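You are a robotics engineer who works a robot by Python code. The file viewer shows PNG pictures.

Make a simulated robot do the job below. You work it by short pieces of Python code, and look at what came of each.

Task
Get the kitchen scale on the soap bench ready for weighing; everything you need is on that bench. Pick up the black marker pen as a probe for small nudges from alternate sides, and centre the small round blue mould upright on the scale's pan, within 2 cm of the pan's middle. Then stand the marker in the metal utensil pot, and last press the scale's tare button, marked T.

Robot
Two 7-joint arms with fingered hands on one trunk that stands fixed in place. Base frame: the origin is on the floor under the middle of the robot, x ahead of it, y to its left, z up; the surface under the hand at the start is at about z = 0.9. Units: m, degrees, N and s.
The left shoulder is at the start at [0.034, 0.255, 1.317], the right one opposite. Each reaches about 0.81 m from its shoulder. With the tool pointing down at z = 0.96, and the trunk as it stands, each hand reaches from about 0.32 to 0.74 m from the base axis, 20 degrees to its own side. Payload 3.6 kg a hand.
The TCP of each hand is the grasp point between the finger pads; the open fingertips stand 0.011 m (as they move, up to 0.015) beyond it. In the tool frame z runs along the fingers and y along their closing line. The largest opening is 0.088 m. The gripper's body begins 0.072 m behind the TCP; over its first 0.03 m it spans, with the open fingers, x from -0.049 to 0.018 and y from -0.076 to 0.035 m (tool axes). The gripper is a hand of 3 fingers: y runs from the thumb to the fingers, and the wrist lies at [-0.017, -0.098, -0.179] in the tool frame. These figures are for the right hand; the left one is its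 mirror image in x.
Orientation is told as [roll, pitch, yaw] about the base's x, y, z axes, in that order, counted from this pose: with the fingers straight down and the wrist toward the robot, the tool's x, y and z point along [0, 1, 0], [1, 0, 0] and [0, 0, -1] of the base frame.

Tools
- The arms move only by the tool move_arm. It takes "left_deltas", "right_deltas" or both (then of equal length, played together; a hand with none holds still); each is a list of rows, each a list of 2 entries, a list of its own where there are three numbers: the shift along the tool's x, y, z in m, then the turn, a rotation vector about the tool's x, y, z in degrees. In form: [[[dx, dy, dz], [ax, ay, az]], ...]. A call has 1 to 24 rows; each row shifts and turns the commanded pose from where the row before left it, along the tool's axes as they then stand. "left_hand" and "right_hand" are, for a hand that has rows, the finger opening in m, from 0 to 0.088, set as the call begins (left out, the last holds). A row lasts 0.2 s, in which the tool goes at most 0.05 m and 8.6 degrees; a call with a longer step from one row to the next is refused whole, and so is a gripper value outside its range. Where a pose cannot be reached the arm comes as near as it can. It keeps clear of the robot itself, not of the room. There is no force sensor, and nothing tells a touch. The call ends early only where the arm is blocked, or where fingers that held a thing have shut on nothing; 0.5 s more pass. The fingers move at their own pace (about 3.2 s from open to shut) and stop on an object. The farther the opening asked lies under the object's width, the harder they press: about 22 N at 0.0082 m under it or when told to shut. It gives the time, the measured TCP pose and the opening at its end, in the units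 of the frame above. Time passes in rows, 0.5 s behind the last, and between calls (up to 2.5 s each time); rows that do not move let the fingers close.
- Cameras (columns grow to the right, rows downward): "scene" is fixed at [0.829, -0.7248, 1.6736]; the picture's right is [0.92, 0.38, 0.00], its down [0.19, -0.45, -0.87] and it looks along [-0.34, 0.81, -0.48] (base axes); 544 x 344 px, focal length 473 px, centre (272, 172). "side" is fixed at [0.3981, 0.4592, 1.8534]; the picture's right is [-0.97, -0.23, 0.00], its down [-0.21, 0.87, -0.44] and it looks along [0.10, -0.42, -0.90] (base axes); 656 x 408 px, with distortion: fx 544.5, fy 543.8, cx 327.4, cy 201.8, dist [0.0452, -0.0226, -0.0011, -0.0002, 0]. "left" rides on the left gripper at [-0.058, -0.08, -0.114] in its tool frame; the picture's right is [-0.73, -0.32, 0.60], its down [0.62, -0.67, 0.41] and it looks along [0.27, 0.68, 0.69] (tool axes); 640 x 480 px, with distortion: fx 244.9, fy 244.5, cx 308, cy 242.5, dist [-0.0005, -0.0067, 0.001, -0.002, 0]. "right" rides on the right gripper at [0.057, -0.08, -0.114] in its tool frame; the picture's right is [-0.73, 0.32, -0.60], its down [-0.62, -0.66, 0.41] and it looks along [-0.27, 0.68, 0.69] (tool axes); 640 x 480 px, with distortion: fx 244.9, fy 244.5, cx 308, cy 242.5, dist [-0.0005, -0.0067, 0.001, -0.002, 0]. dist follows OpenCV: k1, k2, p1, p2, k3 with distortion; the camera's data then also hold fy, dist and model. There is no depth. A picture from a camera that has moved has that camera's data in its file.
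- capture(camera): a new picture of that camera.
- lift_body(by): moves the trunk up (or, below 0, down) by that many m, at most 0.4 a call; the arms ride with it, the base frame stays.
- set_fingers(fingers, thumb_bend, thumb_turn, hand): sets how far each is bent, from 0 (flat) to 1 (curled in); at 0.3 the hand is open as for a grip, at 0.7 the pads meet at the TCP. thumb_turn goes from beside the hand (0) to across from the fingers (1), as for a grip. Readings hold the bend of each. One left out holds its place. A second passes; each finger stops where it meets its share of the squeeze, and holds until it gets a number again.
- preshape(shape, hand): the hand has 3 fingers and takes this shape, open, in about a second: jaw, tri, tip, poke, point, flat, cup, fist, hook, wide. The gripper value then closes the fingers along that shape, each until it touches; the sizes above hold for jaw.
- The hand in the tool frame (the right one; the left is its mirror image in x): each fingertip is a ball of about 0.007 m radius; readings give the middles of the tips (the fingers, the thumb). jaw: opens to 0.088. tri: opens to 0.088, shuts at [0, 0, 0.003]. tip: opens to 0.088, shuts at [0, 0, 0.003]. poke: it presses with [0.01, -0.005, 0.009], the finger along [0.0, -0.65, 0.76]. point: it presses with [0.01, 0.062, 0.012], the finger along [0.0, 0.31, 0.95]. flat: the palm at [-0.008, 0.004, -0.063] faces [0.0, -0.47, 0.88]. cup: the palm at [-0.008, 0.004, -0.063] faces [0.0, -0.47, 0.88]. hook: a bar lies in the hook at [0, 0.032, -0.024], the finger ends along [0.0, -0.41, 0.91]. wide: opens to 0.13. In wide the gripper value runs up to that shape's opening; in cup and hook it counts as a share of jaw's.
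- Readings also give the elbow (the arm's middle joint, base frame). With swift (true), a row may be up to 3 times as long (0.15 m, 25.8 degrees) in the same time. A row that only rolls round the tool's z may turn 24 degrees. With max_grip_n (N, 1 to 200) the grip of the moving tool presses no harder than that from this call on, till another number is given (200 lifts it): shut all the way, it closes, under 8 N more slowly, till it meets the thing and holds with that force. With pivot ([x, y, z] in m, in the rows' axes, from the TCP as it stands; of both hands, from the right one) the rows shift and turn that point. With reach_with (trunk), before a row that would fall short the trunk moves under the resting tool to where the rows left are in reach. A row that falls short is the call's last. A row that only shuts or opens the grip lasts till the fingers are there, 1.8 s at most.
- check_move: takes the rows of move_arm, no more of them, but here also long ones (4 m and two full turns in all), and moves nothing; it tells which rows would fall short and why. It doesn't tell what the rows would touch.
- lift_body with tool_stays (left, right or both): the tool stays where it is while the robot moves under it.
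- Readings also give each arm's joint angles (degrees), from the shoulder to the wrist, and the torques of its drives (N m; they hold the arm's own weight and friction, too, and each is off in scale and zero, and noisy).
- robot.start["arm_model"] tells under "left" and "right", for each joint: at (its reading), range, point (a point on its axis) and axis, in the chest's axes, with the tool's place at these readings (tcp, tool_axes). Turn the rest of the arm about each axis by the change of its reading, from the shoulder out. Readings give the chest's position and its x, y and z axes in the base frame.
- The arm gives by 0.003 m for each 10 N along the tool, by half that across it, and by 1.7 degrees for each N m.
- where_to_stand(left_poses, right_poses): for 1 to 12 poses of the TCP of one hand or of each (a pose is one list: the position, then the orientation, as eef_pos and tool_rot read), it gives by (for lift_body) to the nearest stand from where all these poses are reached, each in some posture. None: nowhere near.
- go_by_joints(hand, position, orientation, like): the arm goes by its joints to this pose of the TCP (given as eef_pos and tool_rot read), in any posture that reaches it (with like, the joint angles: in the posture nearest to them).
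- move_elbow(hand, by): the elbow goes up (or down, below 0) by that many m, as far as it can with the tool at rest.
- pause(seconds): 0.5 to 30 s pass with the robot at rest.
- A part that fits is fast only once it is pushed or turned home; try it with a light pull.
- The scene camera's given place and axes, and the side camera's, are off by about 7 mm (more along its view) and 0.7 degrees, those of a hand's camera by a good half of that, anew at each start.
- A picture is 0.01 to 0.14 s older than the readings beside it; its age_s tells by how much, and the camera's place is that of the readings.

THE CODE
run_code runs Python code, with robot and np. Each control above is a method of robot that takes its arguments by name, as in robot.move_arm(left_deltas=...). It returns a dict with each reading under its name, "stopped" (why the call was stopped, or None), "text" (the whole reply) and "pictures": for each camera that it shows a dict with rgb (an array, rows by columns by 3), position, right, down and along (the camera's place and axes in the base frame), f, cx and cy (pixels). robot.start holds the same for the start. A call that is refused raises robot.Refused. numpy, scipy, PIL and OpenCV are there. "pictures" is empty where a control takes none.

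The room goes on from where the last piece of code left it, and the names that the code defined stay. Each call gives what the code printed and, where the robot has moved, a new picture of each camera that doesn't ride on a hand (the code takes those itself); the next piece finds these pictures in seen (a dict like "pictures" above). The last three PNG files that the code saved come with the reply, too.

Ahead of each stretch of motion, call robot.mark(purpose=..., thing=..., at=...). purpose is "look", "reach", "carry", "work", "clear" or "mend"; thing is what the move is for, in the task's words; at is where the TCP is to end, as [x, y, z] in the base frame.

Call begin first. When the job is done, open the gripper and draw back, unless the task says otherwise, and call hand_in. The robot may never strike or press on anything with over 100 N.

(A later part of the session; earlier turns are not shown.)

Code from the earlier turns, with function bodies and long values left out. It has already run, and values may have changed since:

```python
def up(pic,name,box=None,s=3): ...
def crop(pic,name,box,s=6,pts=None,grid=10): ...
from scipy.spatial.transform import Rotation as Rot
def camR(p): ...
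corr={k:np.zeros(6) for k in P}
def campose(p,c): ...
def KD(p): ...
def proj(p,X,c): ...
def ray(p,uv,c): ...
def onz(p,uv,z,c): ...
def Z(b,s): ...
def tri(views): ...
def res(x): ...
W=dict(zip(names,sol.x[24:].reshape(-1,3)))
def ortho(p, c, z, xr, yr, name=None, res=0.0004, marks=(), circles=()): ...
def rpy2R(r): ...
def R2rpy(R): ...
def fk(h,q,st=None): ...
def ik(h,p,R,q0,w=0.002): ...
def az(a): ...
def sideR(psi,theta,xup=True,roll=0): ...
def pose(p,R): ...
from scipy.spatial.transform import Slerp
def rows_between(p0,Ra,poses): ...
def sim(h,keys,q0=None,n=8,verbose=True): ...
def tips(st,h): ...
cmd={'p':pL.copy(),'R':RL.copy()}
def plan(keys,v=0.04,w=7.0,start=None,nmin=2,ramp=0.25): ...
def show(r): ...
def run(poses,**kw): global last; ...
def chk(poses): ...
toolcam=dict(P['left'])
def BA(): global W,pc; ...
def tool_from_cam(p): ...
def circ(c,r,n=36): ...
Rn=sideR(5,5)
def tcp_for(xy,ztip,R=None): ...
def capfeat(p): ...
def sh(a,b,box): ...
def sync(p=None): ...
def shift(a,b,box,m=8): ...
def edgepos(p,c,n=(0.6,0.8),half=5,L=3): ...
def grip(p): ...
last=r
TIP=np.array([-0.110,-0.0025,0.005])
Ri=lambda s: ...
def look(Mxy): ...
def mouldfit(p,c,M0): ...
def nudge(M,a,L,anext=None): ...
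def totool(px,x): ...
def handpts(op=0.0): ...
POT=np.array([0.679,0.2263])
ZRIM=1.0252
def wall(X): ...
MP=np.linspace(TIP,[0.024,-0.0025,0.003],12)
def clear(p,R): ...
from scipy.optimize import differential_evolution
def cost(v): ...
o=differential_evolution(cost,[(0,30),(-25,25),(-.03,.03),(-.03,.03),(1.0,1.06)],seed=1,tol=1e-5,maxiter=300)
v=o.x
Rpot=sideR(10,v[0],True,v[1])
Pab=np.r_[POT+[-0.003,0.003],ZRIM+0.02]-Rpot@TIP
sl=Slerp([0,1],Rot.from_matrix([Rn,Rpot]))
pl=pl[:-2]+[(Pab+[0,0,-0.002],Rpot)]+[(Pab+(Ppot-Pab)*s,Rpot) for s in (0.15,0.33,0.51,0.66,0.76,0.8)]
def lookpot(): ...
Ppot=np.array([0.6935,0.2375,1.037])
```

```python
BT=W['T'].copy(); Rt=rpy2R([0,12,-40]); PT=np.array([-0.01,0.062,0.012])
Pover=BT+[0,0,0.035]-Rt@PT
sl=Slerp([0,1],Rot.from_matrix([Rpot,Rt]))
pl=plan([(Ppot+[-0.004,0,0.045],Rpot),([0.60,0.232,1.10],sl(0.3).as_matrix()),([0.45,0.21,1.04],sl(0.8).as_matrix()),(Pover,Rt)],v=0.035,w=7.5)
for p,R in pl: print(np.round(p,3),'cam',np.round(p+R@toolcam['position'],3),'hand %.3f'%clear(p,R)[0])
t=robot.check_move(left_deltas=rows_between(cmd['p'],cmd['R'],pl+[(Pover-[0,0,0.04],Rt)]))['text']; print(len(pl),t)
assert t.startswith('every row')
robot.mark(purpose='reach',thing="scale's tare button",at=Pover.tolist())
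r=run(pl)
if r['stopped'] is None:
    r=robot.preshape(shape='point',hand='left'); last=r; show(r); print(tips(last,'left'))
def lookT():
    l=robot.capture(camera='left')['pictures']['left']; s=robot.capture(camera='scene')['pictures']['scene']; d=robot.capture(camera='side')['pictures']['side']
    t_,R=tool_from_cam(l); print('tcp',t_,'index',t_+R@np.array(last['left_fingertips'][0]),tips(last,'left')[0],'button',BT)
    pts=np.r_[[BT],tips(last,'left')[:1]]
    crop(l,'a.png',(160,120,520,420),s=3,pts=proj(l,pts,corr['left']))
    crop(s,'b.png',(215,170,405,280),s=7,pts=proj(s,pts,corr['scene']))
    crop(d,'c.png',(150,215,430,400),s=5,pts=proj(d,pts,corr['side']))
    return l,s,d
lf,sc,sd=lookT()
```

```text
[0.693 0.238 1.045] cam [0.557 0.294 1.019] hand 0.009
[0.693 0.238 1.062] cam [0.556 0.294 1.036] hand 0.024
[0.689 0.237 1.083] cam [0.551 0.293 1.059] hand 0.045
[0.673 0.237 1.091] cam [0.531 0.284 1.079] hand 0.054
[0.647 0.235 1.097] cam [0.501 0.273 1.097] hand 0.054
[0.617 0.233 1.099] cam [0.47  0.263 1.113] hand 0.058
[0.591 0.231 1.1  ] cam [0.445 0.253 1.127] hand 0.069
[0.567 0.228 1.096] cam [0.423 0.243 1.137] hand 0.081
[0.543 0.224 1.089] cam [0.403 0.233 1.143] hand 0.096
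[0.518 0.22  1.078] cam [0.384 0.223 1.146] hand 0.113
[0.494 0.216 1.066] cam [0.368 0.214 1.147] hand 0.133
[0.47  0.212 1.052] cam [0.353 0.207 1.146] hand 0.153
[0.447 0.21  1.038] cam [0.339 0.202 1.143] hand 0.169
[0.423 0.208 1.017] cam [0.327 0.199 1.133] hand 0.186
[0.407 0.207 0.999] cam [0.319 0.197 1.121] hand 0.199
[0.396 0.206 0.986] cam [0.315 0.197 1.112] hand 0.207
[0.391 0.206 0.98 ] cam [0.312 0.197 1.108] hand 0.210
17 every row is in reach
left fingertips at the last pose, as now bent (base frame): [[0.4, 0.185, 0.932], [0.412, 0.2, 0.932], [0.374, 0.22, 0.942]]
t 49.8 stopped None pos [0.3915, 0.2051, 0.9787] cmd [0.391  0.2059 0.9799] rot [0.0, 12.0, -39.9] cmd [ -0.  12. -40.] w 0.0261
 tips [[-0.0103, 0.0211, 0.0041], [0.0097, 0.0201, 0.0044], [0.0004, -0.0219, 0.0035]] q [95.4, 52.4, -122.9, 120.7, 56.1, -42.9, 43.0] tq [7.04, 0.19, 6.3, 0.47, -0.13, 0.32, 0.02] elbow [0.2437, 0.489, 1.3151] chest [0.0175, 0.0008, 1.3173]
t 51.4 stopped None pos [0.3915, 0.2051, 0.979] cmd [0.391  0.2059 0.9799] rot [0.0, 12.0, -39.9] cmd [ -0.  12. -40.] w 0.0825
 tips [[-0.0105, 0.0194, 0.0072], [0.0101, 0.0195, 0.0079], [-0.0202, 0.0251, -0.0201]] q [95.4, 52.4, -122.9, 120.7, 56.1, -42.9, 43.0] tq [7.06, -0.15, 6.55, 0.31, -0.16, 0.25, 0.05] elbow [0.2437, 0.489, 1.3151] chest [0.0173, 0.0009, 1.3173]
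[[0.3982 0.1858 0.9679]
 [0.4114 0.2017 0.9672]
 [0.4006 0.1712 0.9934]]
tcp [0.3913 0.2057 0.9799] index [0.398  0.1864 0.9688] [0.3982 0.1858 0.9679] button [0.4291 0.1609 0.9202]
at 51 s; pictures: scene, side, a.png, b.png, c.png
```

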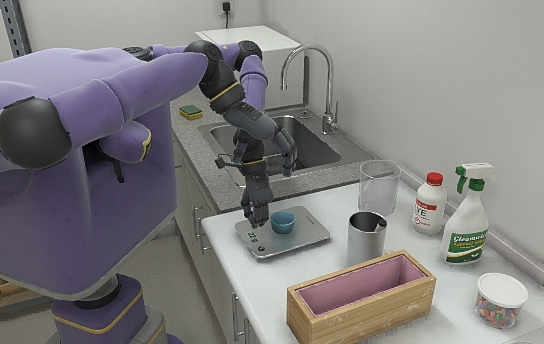

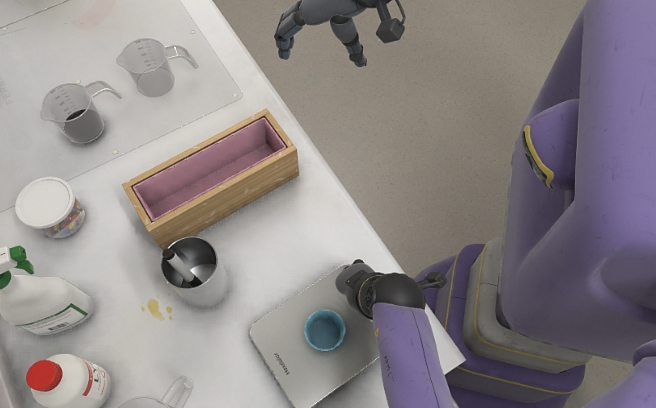

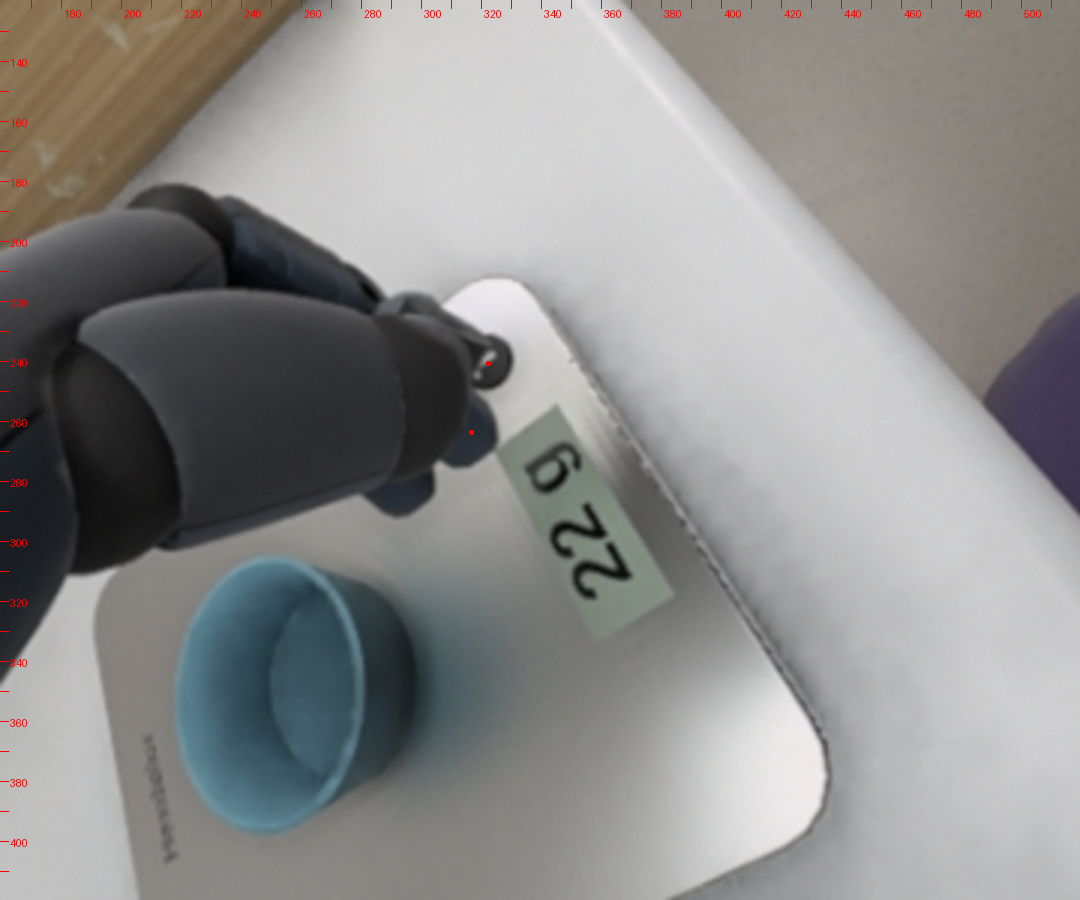

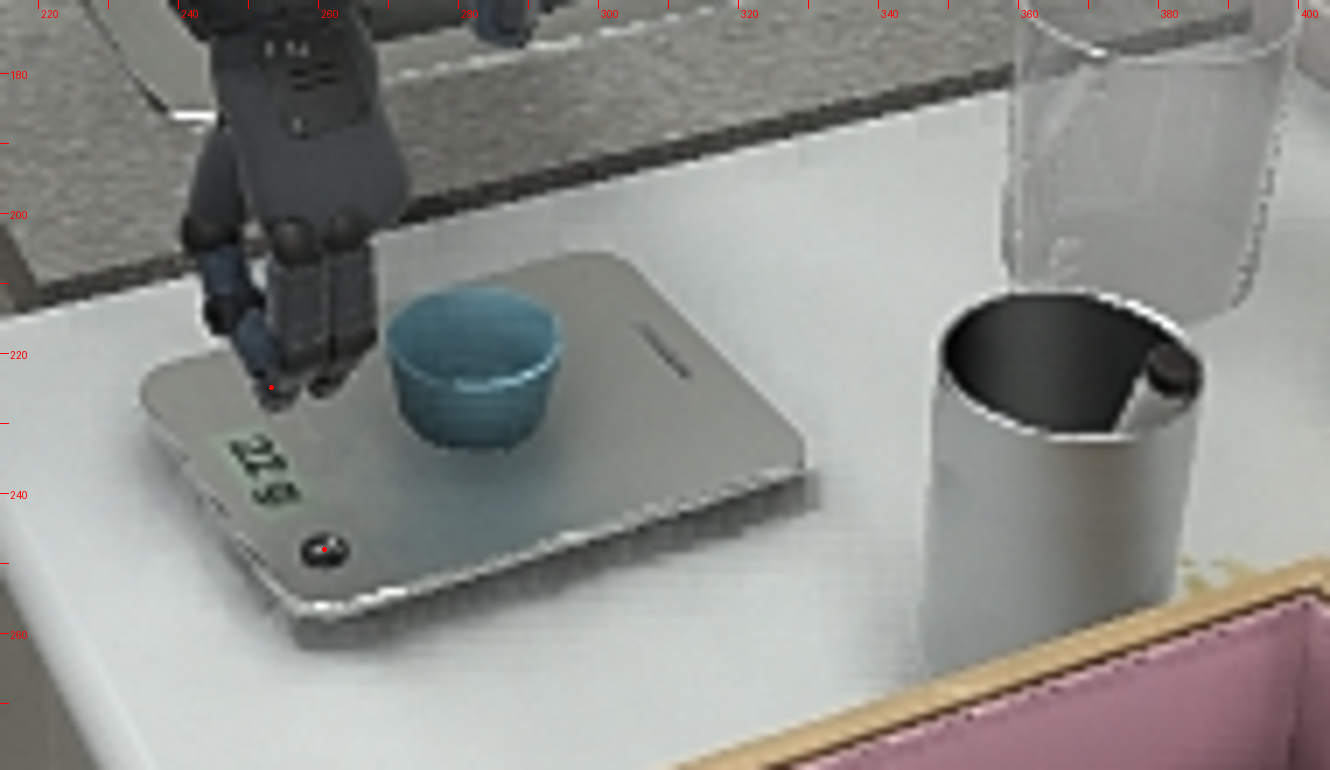

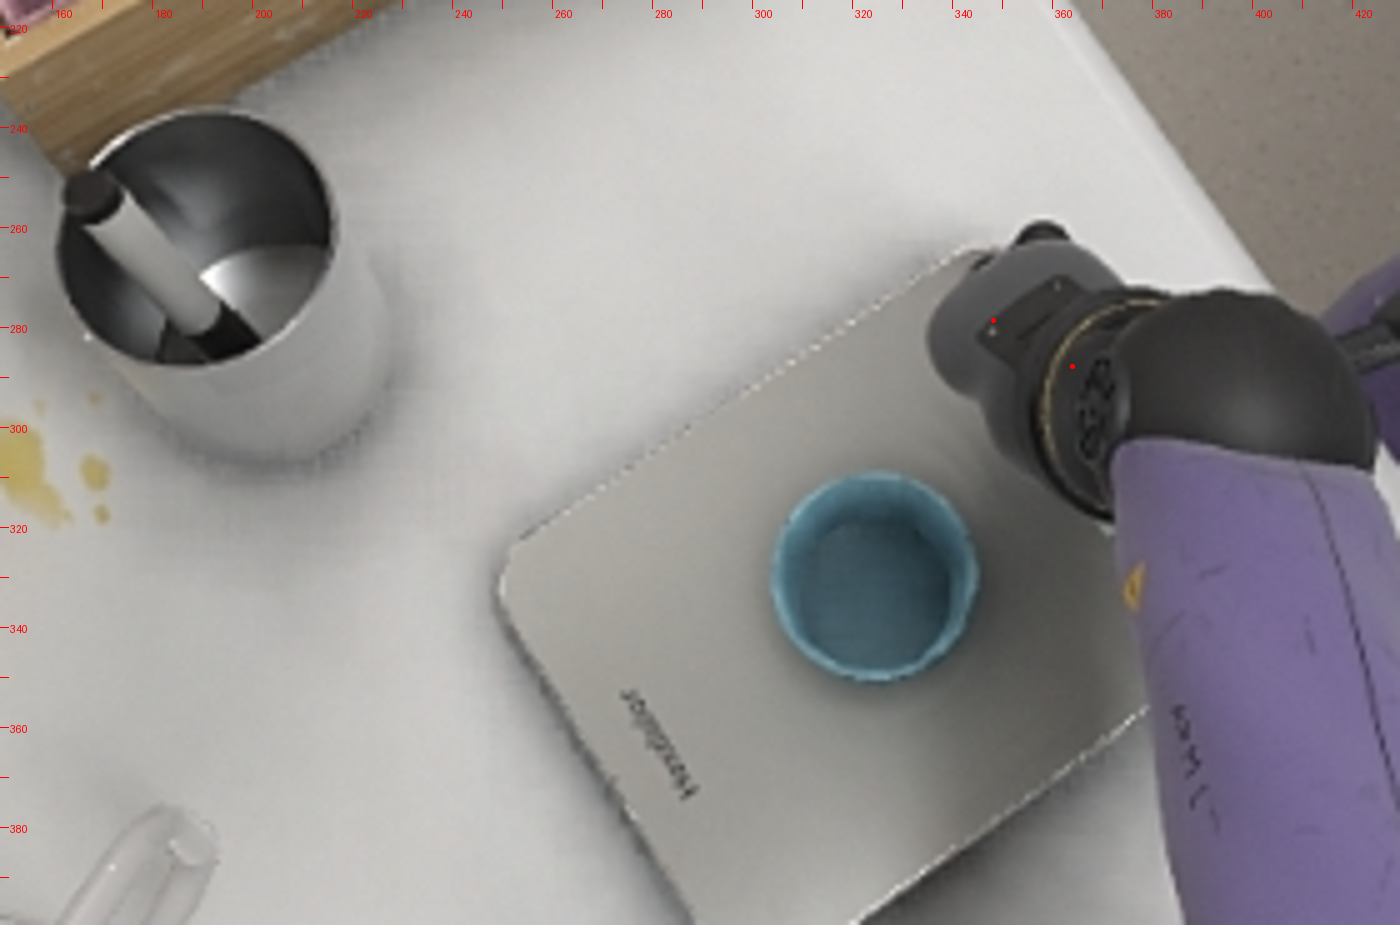

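```python
print(last['text'])
r=robot.pause(seconds=0.5); last=r; show(r); print(r['left_bend'],r['left_shape'])
lf,sc,sd=lookT()
```

```text
clock: 51.4
left_eef_pos: [0.3915, 0.2051, 0.979]
left_tool_rot: [0.0, 12.0, -39.9]
left_width: 0.0825
left_shape: point
left_bend: [0.57, 0.91, 0.56]
left_fingertips: [[-0.0105, 0.0194, 0.0072], [0.0101, 0.0195, 0.0079], [-0.0202, 0.0251, -0.0201]]
left_joint angles: [95.4, 52.4, -122.9, 120.7, 56.1, -42.9, 43.0]
left_joint torques: [7.06, -0.15, 6.55, 0.31, -0.16, 0.25, 0.05]
left_elbow: [0.2437, 0.489, 1.3151]
right_eef_pos: [0.52, -0.0278, 1.2738]
right_tool_rot: [-0.1, 0.2, -0.1]
right_width: 0.0878
right_shape: jaw
right_bend: [0.3, 0.3, 0.97]
right_fingertips: [[0.0103, 0.0509, 0.0029], [-0.0098, 0.0506, 0.0027], [0.0005, -0.0503, 0.0011]]
right_joint angles: [112.2, 16.8, -90.4, 92.2, -106.4, 85.5, -103.9]
right_joint torques: [14.49, 0.4, 6.09, -0.9, -0.56, -0.27, 0.08]
right_elbow: [0.3236, -0.3147, 1.425]
trunk travel left (down, up): [-0.459, 0.298]
chest position: [0.0173, 0.0009, 1.3173]
chest axes: [[0.9992, 0.0, -0.0396], [0.0, 1.0, -0.0007], [0.0396, 0.0007, 0.9992]]
t 51.9 stopped None pos [0.3915, 0.2052, 0.979] cmd [0.391  0.2059 0.9799] rot [0.0, 12.0, -39.9] cmd [ -0.  12. -40.] w 0.0825
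 tips [[-0.0096, 0.013, 0.0066], [0.0099, 0.0114, 0.0062], [-0.0202, 0.0219, -0.0197]] q [95.4, 52.4, -122.9, 120.7, 56.1, -42.9, 43.0] tq [7.11, -0.17, 6.57, 0.43, -0.17, 0.28, 0.06] elbow [0.2437, 0.489, 1.3151] chest [0.0174, 0.0009, 1.3173]
[0.63, 0.94, 0.59] point
tcp [0.3913 0.2057 0.9799] index [0.3939 0.1911 0.9707] [0.394  0.1906 0.9698] button [0.4291 0.1609 0.9202]
at 52 s; pictures: scene, side, a.png, b.png, c.png
```

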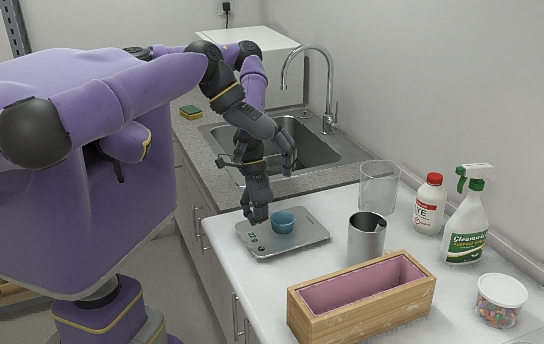

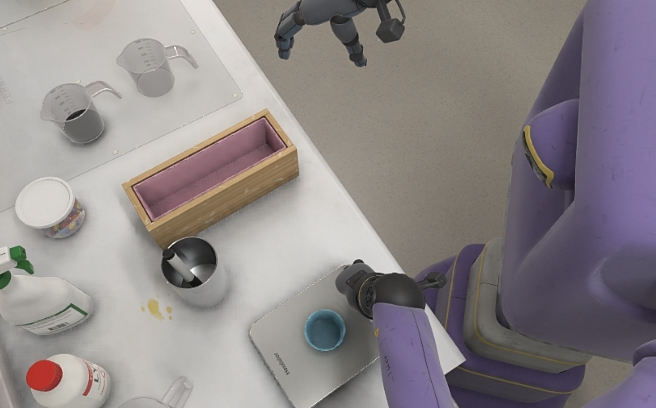

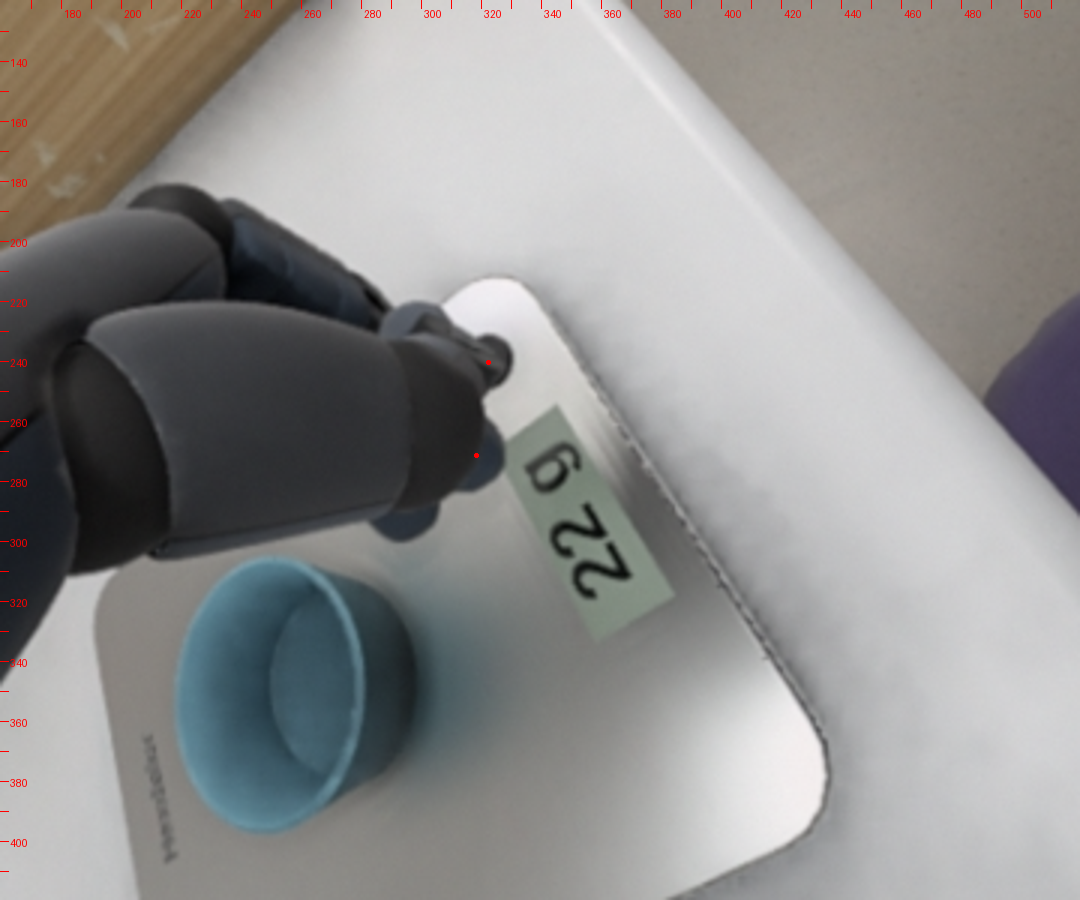

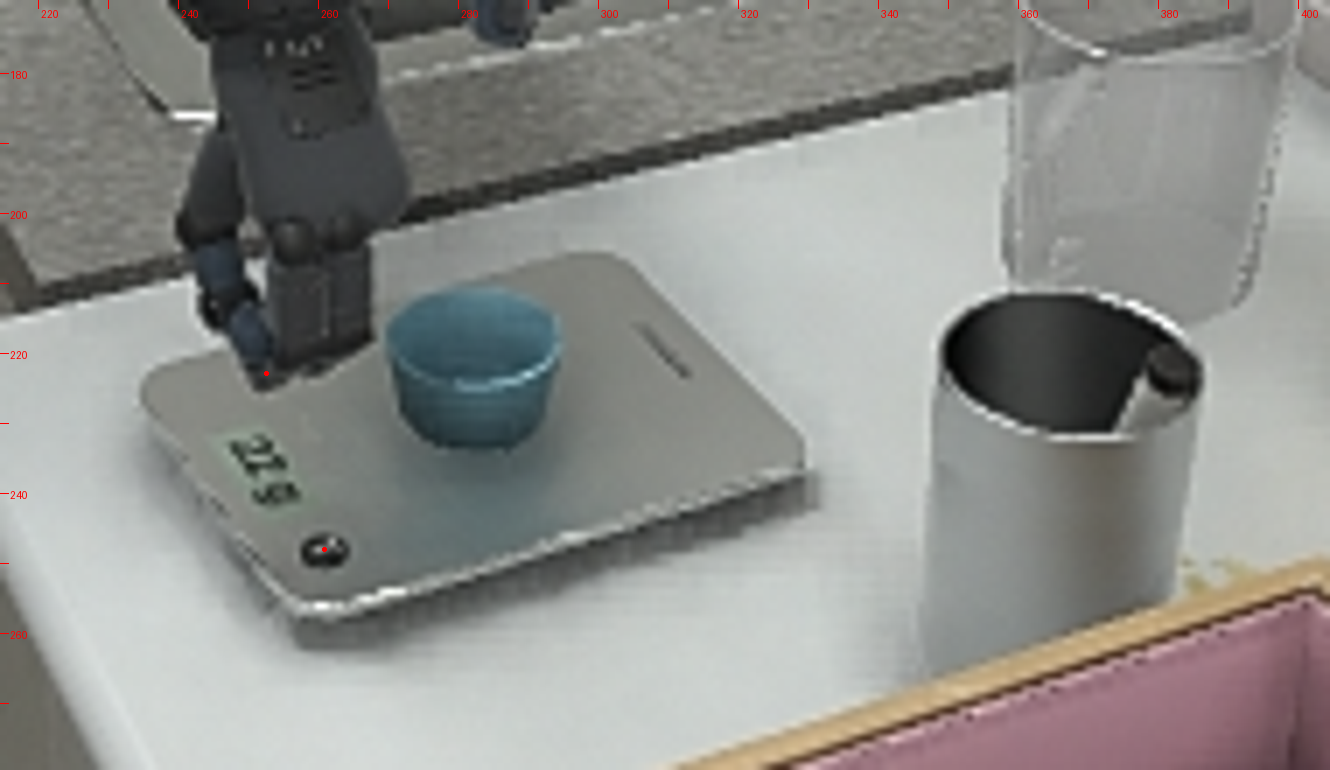

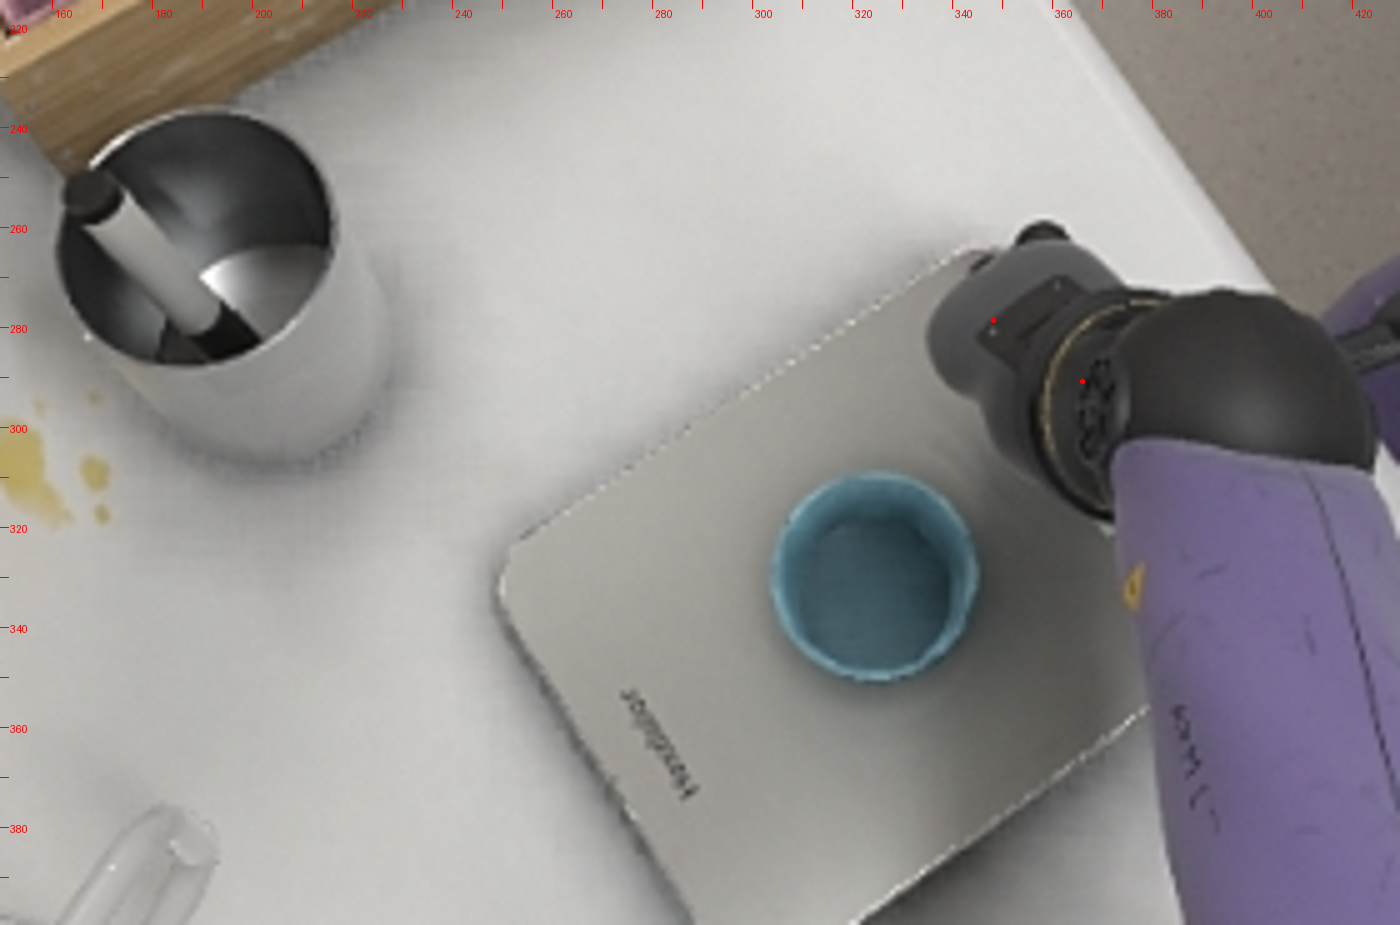

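```python
for i in range(2):
    r=robot.pause(seconds=0.8); last=r; print(r['clock'],r['left_bend'],r['left_fingertips'],r['left_width'])
lf,sc,sd=lookT()
```

```text
52.7 [0.68, 0.97, 0.62] [[-0.0103, 0.0071, 0.004], [0.0093, 0.008, 0.0054], [-0.0201, 0.0186, -0.0202]] 0.0825
53.5 [0.69, 0.98, 0.6] [[-0.0096, 0.0076, 0.005], [0.01, 0.0064, 0.0056], [-0.0212, 0.0187, -0.0209]] 0.0825
tcp [0.3913 0.2057 0.9799] index [0.3901 0.1943 0.9734] [0.3902 0.1937 0.9724] button [0.4291 0.1609 0.9202]
at 54 s; pictures: scene, side, a.png, b.png, c.png
```

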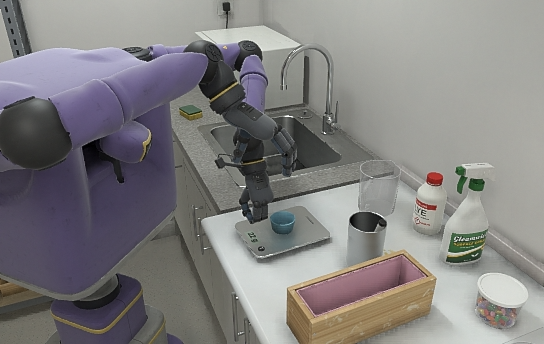

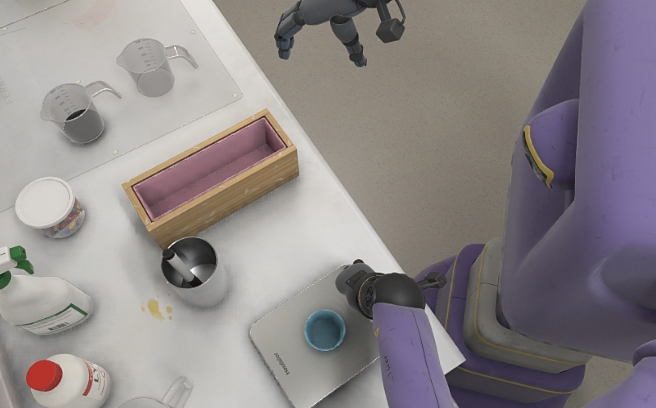

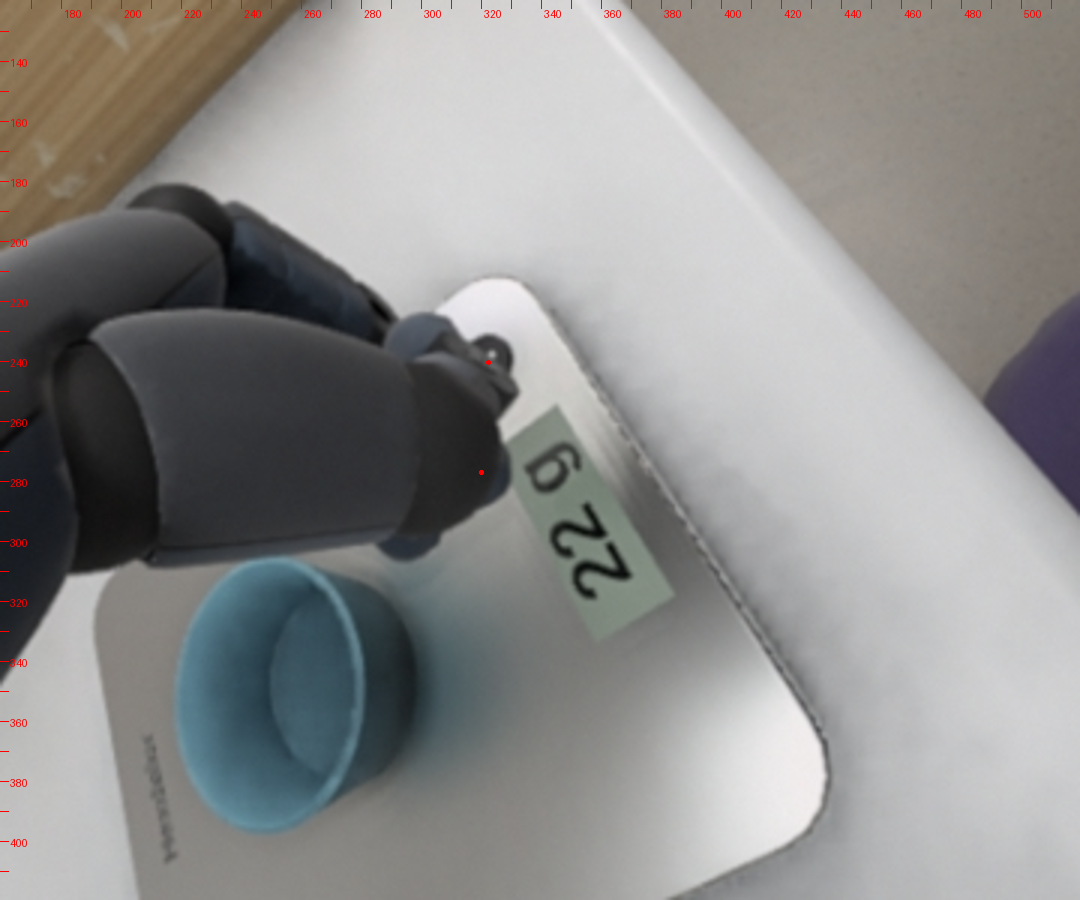

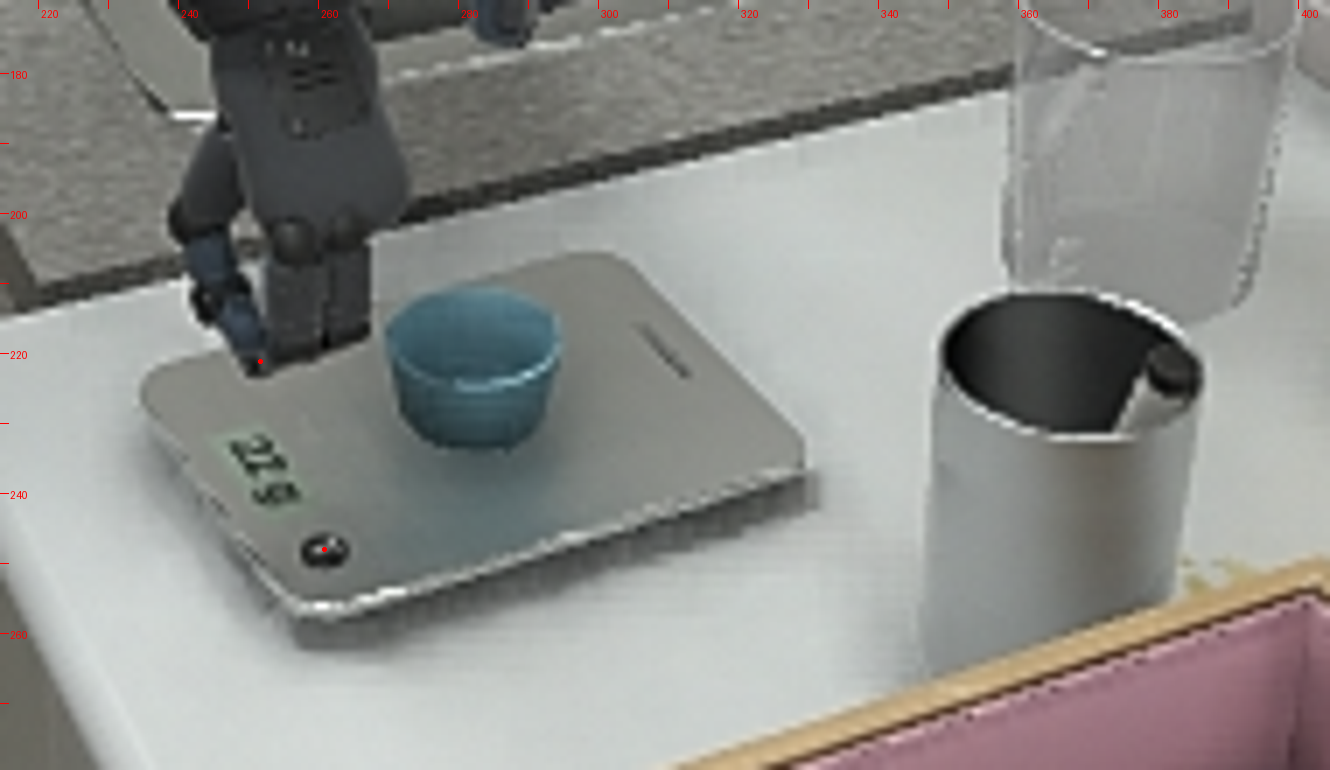

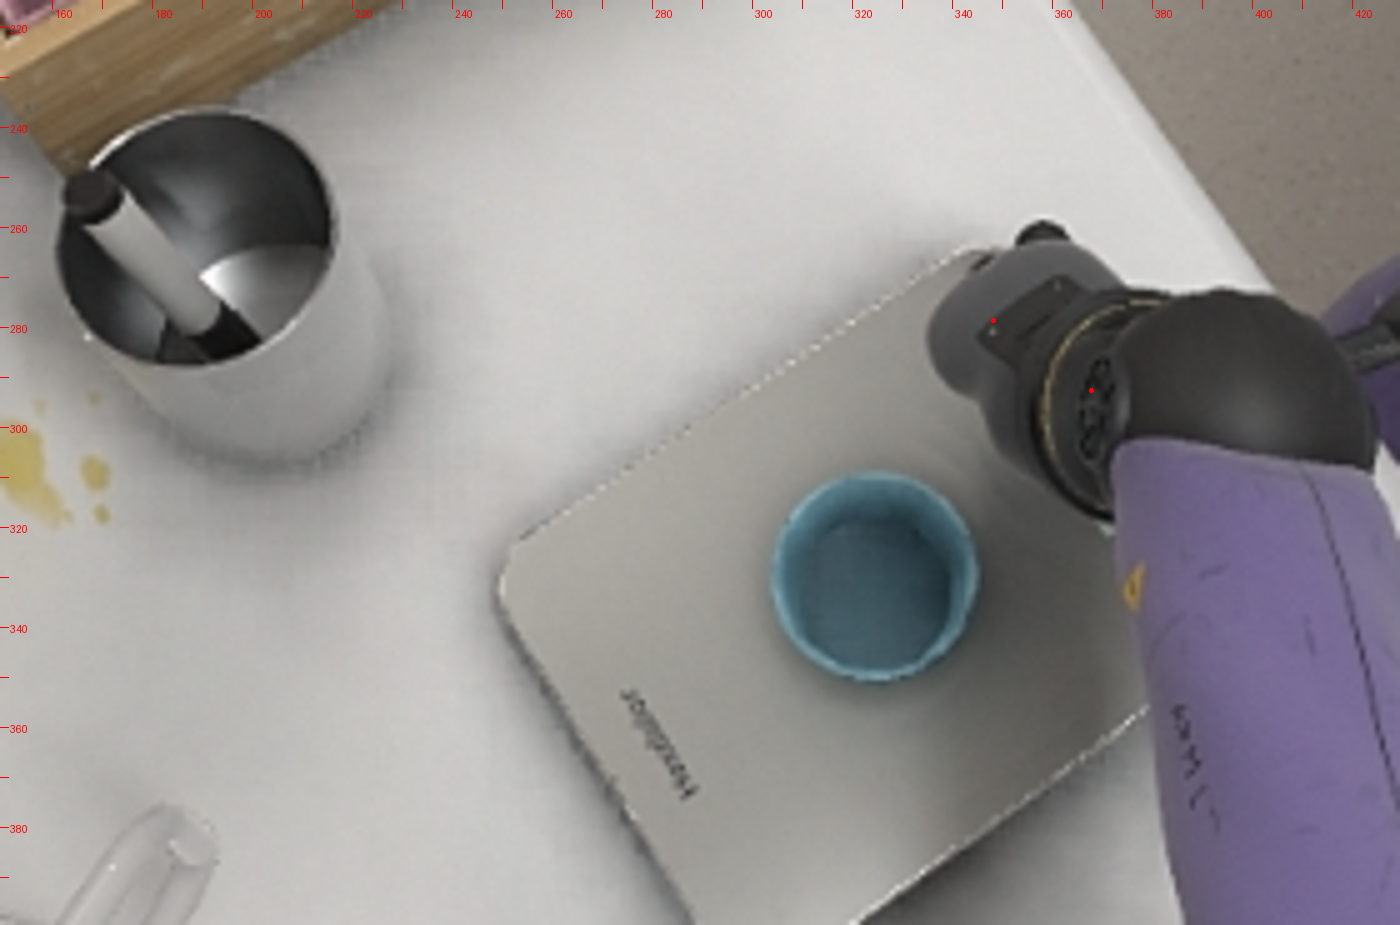

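```python
Rt2=Rt@Rot.from_euler('y',14,degrees=True).as_matrix()
print('x axis',Rt2[:,0])
assert Rt2[2,0]>0
Pover2=BT+[0,0,0.022]-Rt2@PT
pl=plan([(Pover2,Rt2)],v=0.004,w=2)
t=robot.check_move(left_deltas=rows_between(cmd['p'],cmd['R'],pl+[(Pover2-[0,0,0.03],Rt2)]))['text']; print(len(pl),t)
assert t.startswith('every row')
robot.mark(purpose='reach',thing="scale's tare button",at=Pover2.tolist())
r=run(pl,left_hand=0.088,max_grip_n=200); print(r['left_bend'],r['left_shape'])
lf,sc,sd=lookT()
```

```text
x axis [0.6622 0.711  0.2366]
10 every row is in reach
left fingertips at the last pose, as now bent (base frame): [[0.388, 0.193, 0.931], [0.401, 0.207, 0.935], [0.389, 0.17, 0.95]]
t 56.8 stopped None pos [0.3892, 0.2015, 0.9697] cmd [0.3892 0.2032 0.9689] rot [14.0, 11.8, -40.0] cmd [ 14.  12. -40.] w 0.0825
 tips [[-0.0106, 0.0056, 0.0044], [0.0103, 0.0062, 0.0041], [-0.0209, 0.0181, -0.0217]] q [91.7, 47.4, -122.3, 125.2, 38.0, -56.4, 52.6] tq [6.78, -0.41, 6.48, 0.52, -0.25, 0.18, 0.02] elbow [0.265, 0.4696, 1.3003] chest [0.0173, 0.0009, 1.3173]
[0.7, 0.99, 0.6] point
tcp [0.3888 0.2018 0.969 ] index [0.386  0.1921 0.9612] [0.3864 0.1918 0.9619] button [0.4291 0.1609 0.9202]
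at 57 s; pictures: scene, side, a.png, b.png, c.png
```

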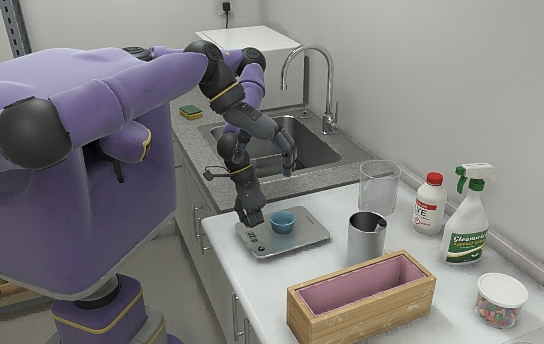

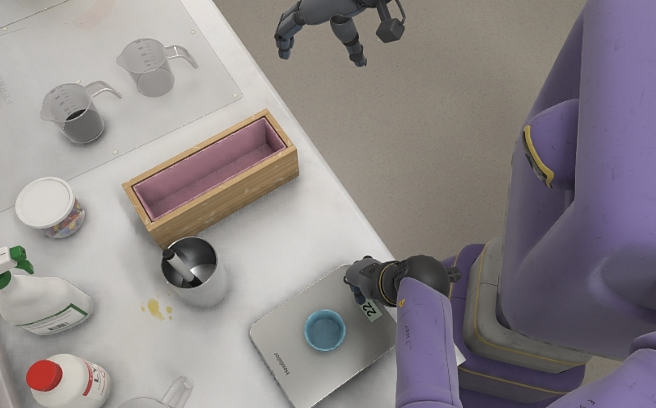

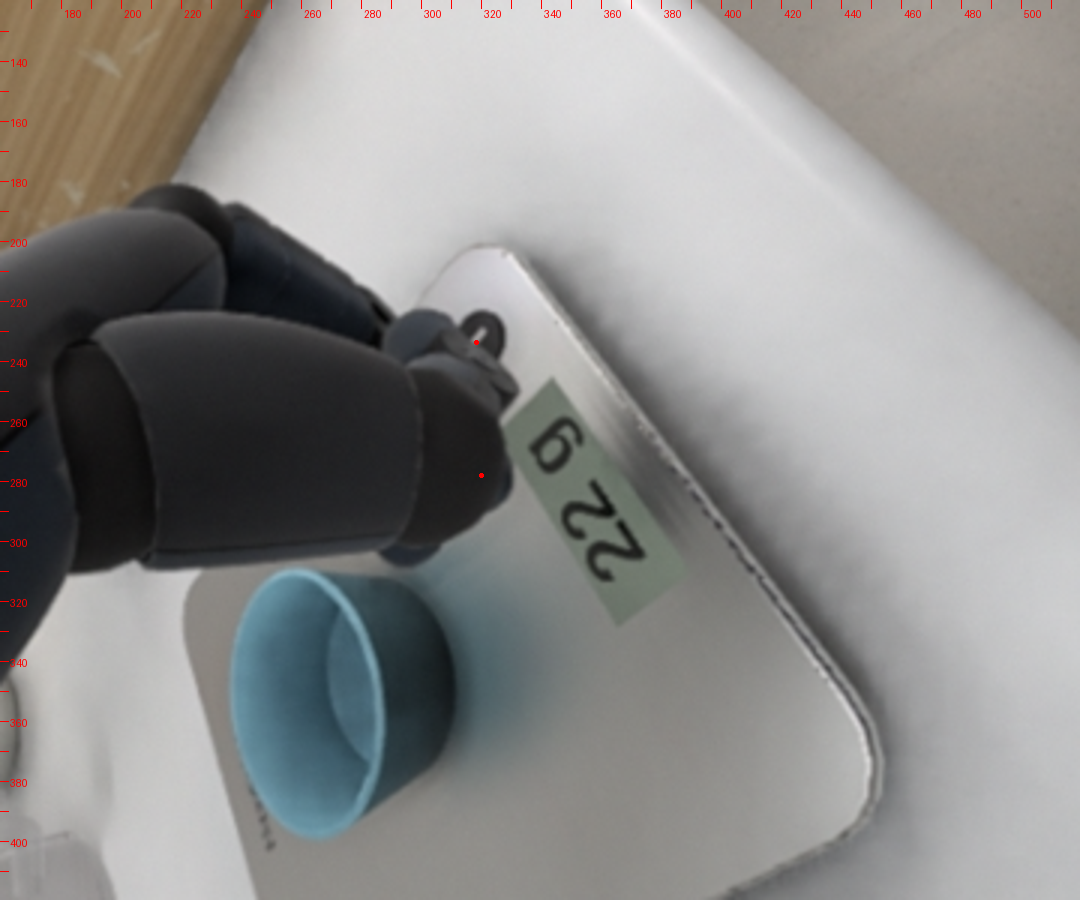

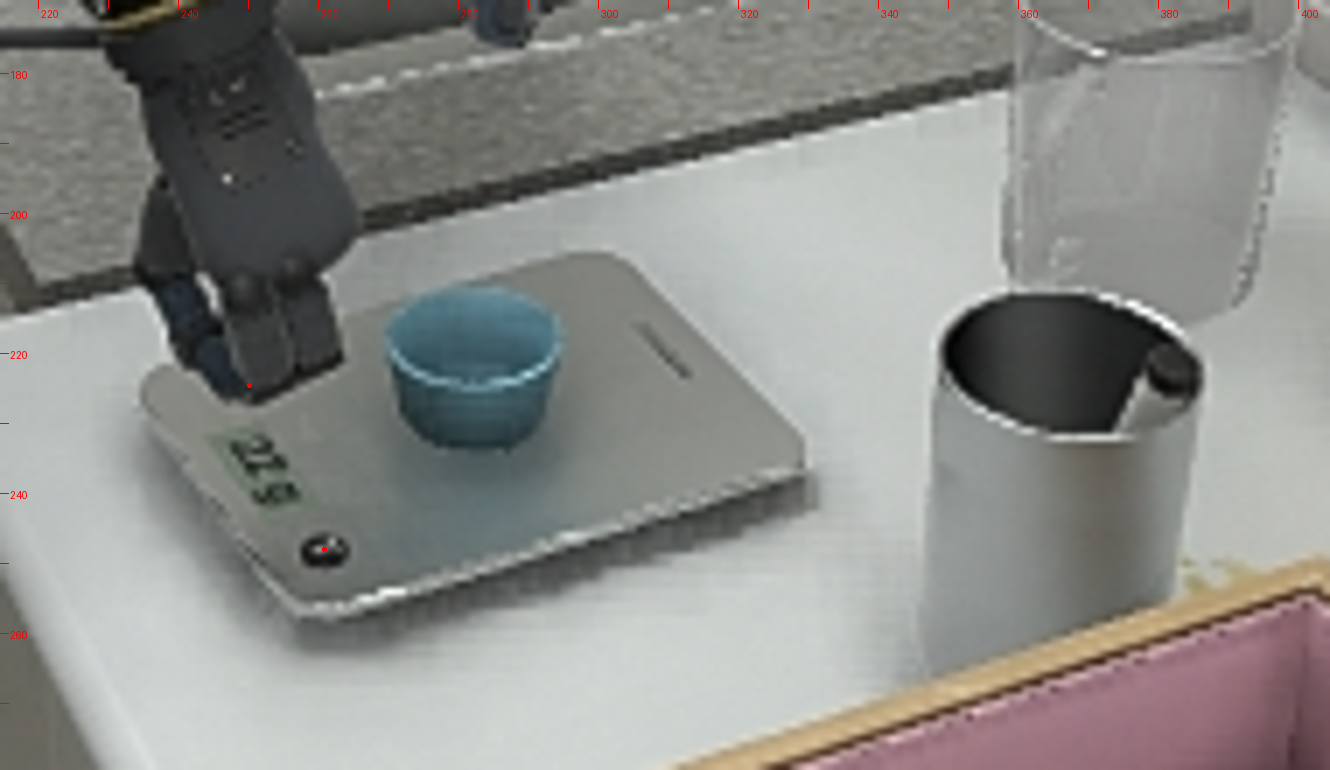

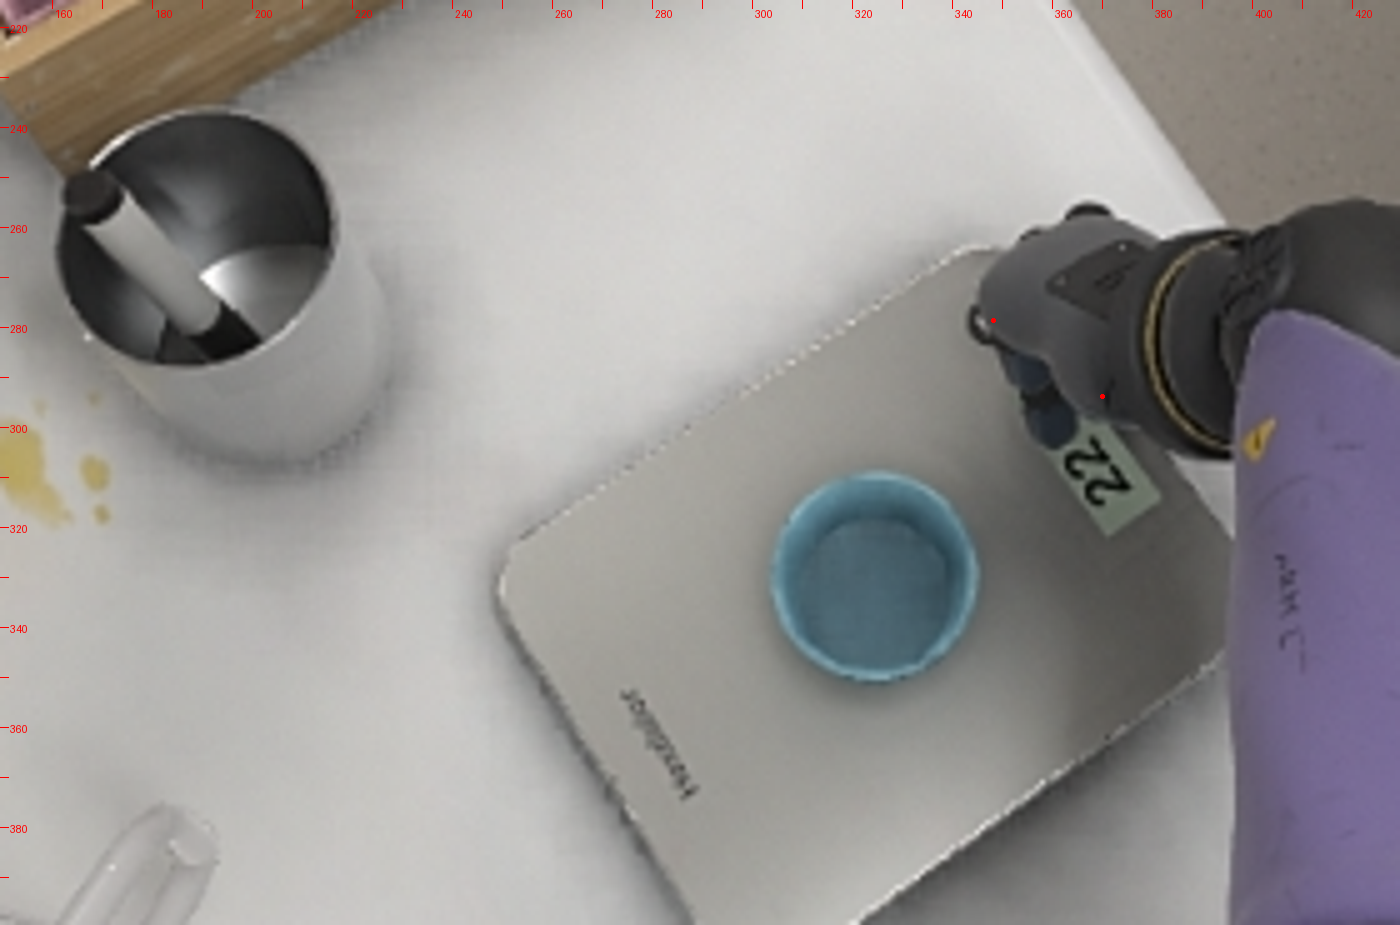

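```python
robot.mark(purpose='mend',thing="scale's tare button",at=Pover2.tolist())
r=robot.preshape(shape='jaw',hand='left'); last=r; show(r); print(r['left_bend'],r['left_shape'],tips(last,'left'))
lf,sc,sd=lookT()
```

```text
t 57.7 stopped None pos [0.3892, 0.2013, 0.9697] cmd [0.3892 0.2032 0.9689] rot [13.9, 11.9, -40.0] cmd [ 14.  12. -40.] w 0.0808
 tips [[-0.0106, 0.0506, 0.005], [0.0092, 0.0511, 0.0045], [-0.0051, -0.0518, 0.0014]] q [91.7, 47.4, -122.3, 125.2, 38.1, -56.4, 52.6] tq [7.23, -0.06, 6.24, 0.99, -0.41, 0.07, 0.05] elbow [0.265, 0.4696, 1.3003] chest [0.0174, 0.0008, 1.3173]
[0.3, 0.38, 0.88] jaw [[0.4201 0.1635 0.952 ]
 [0.4336 0.1771 0.9571]
 [0.347  0.2307 0.9779]]
tcp [0.3887 0.2016 0.9689] index [0.4197 0.1638 0.9513] [0.4201 0.1635 0.952 ] button [0.4291 0.1609 0.9202]
at 58 s; pictures: scene, side, a.png, b.png, c.png
```

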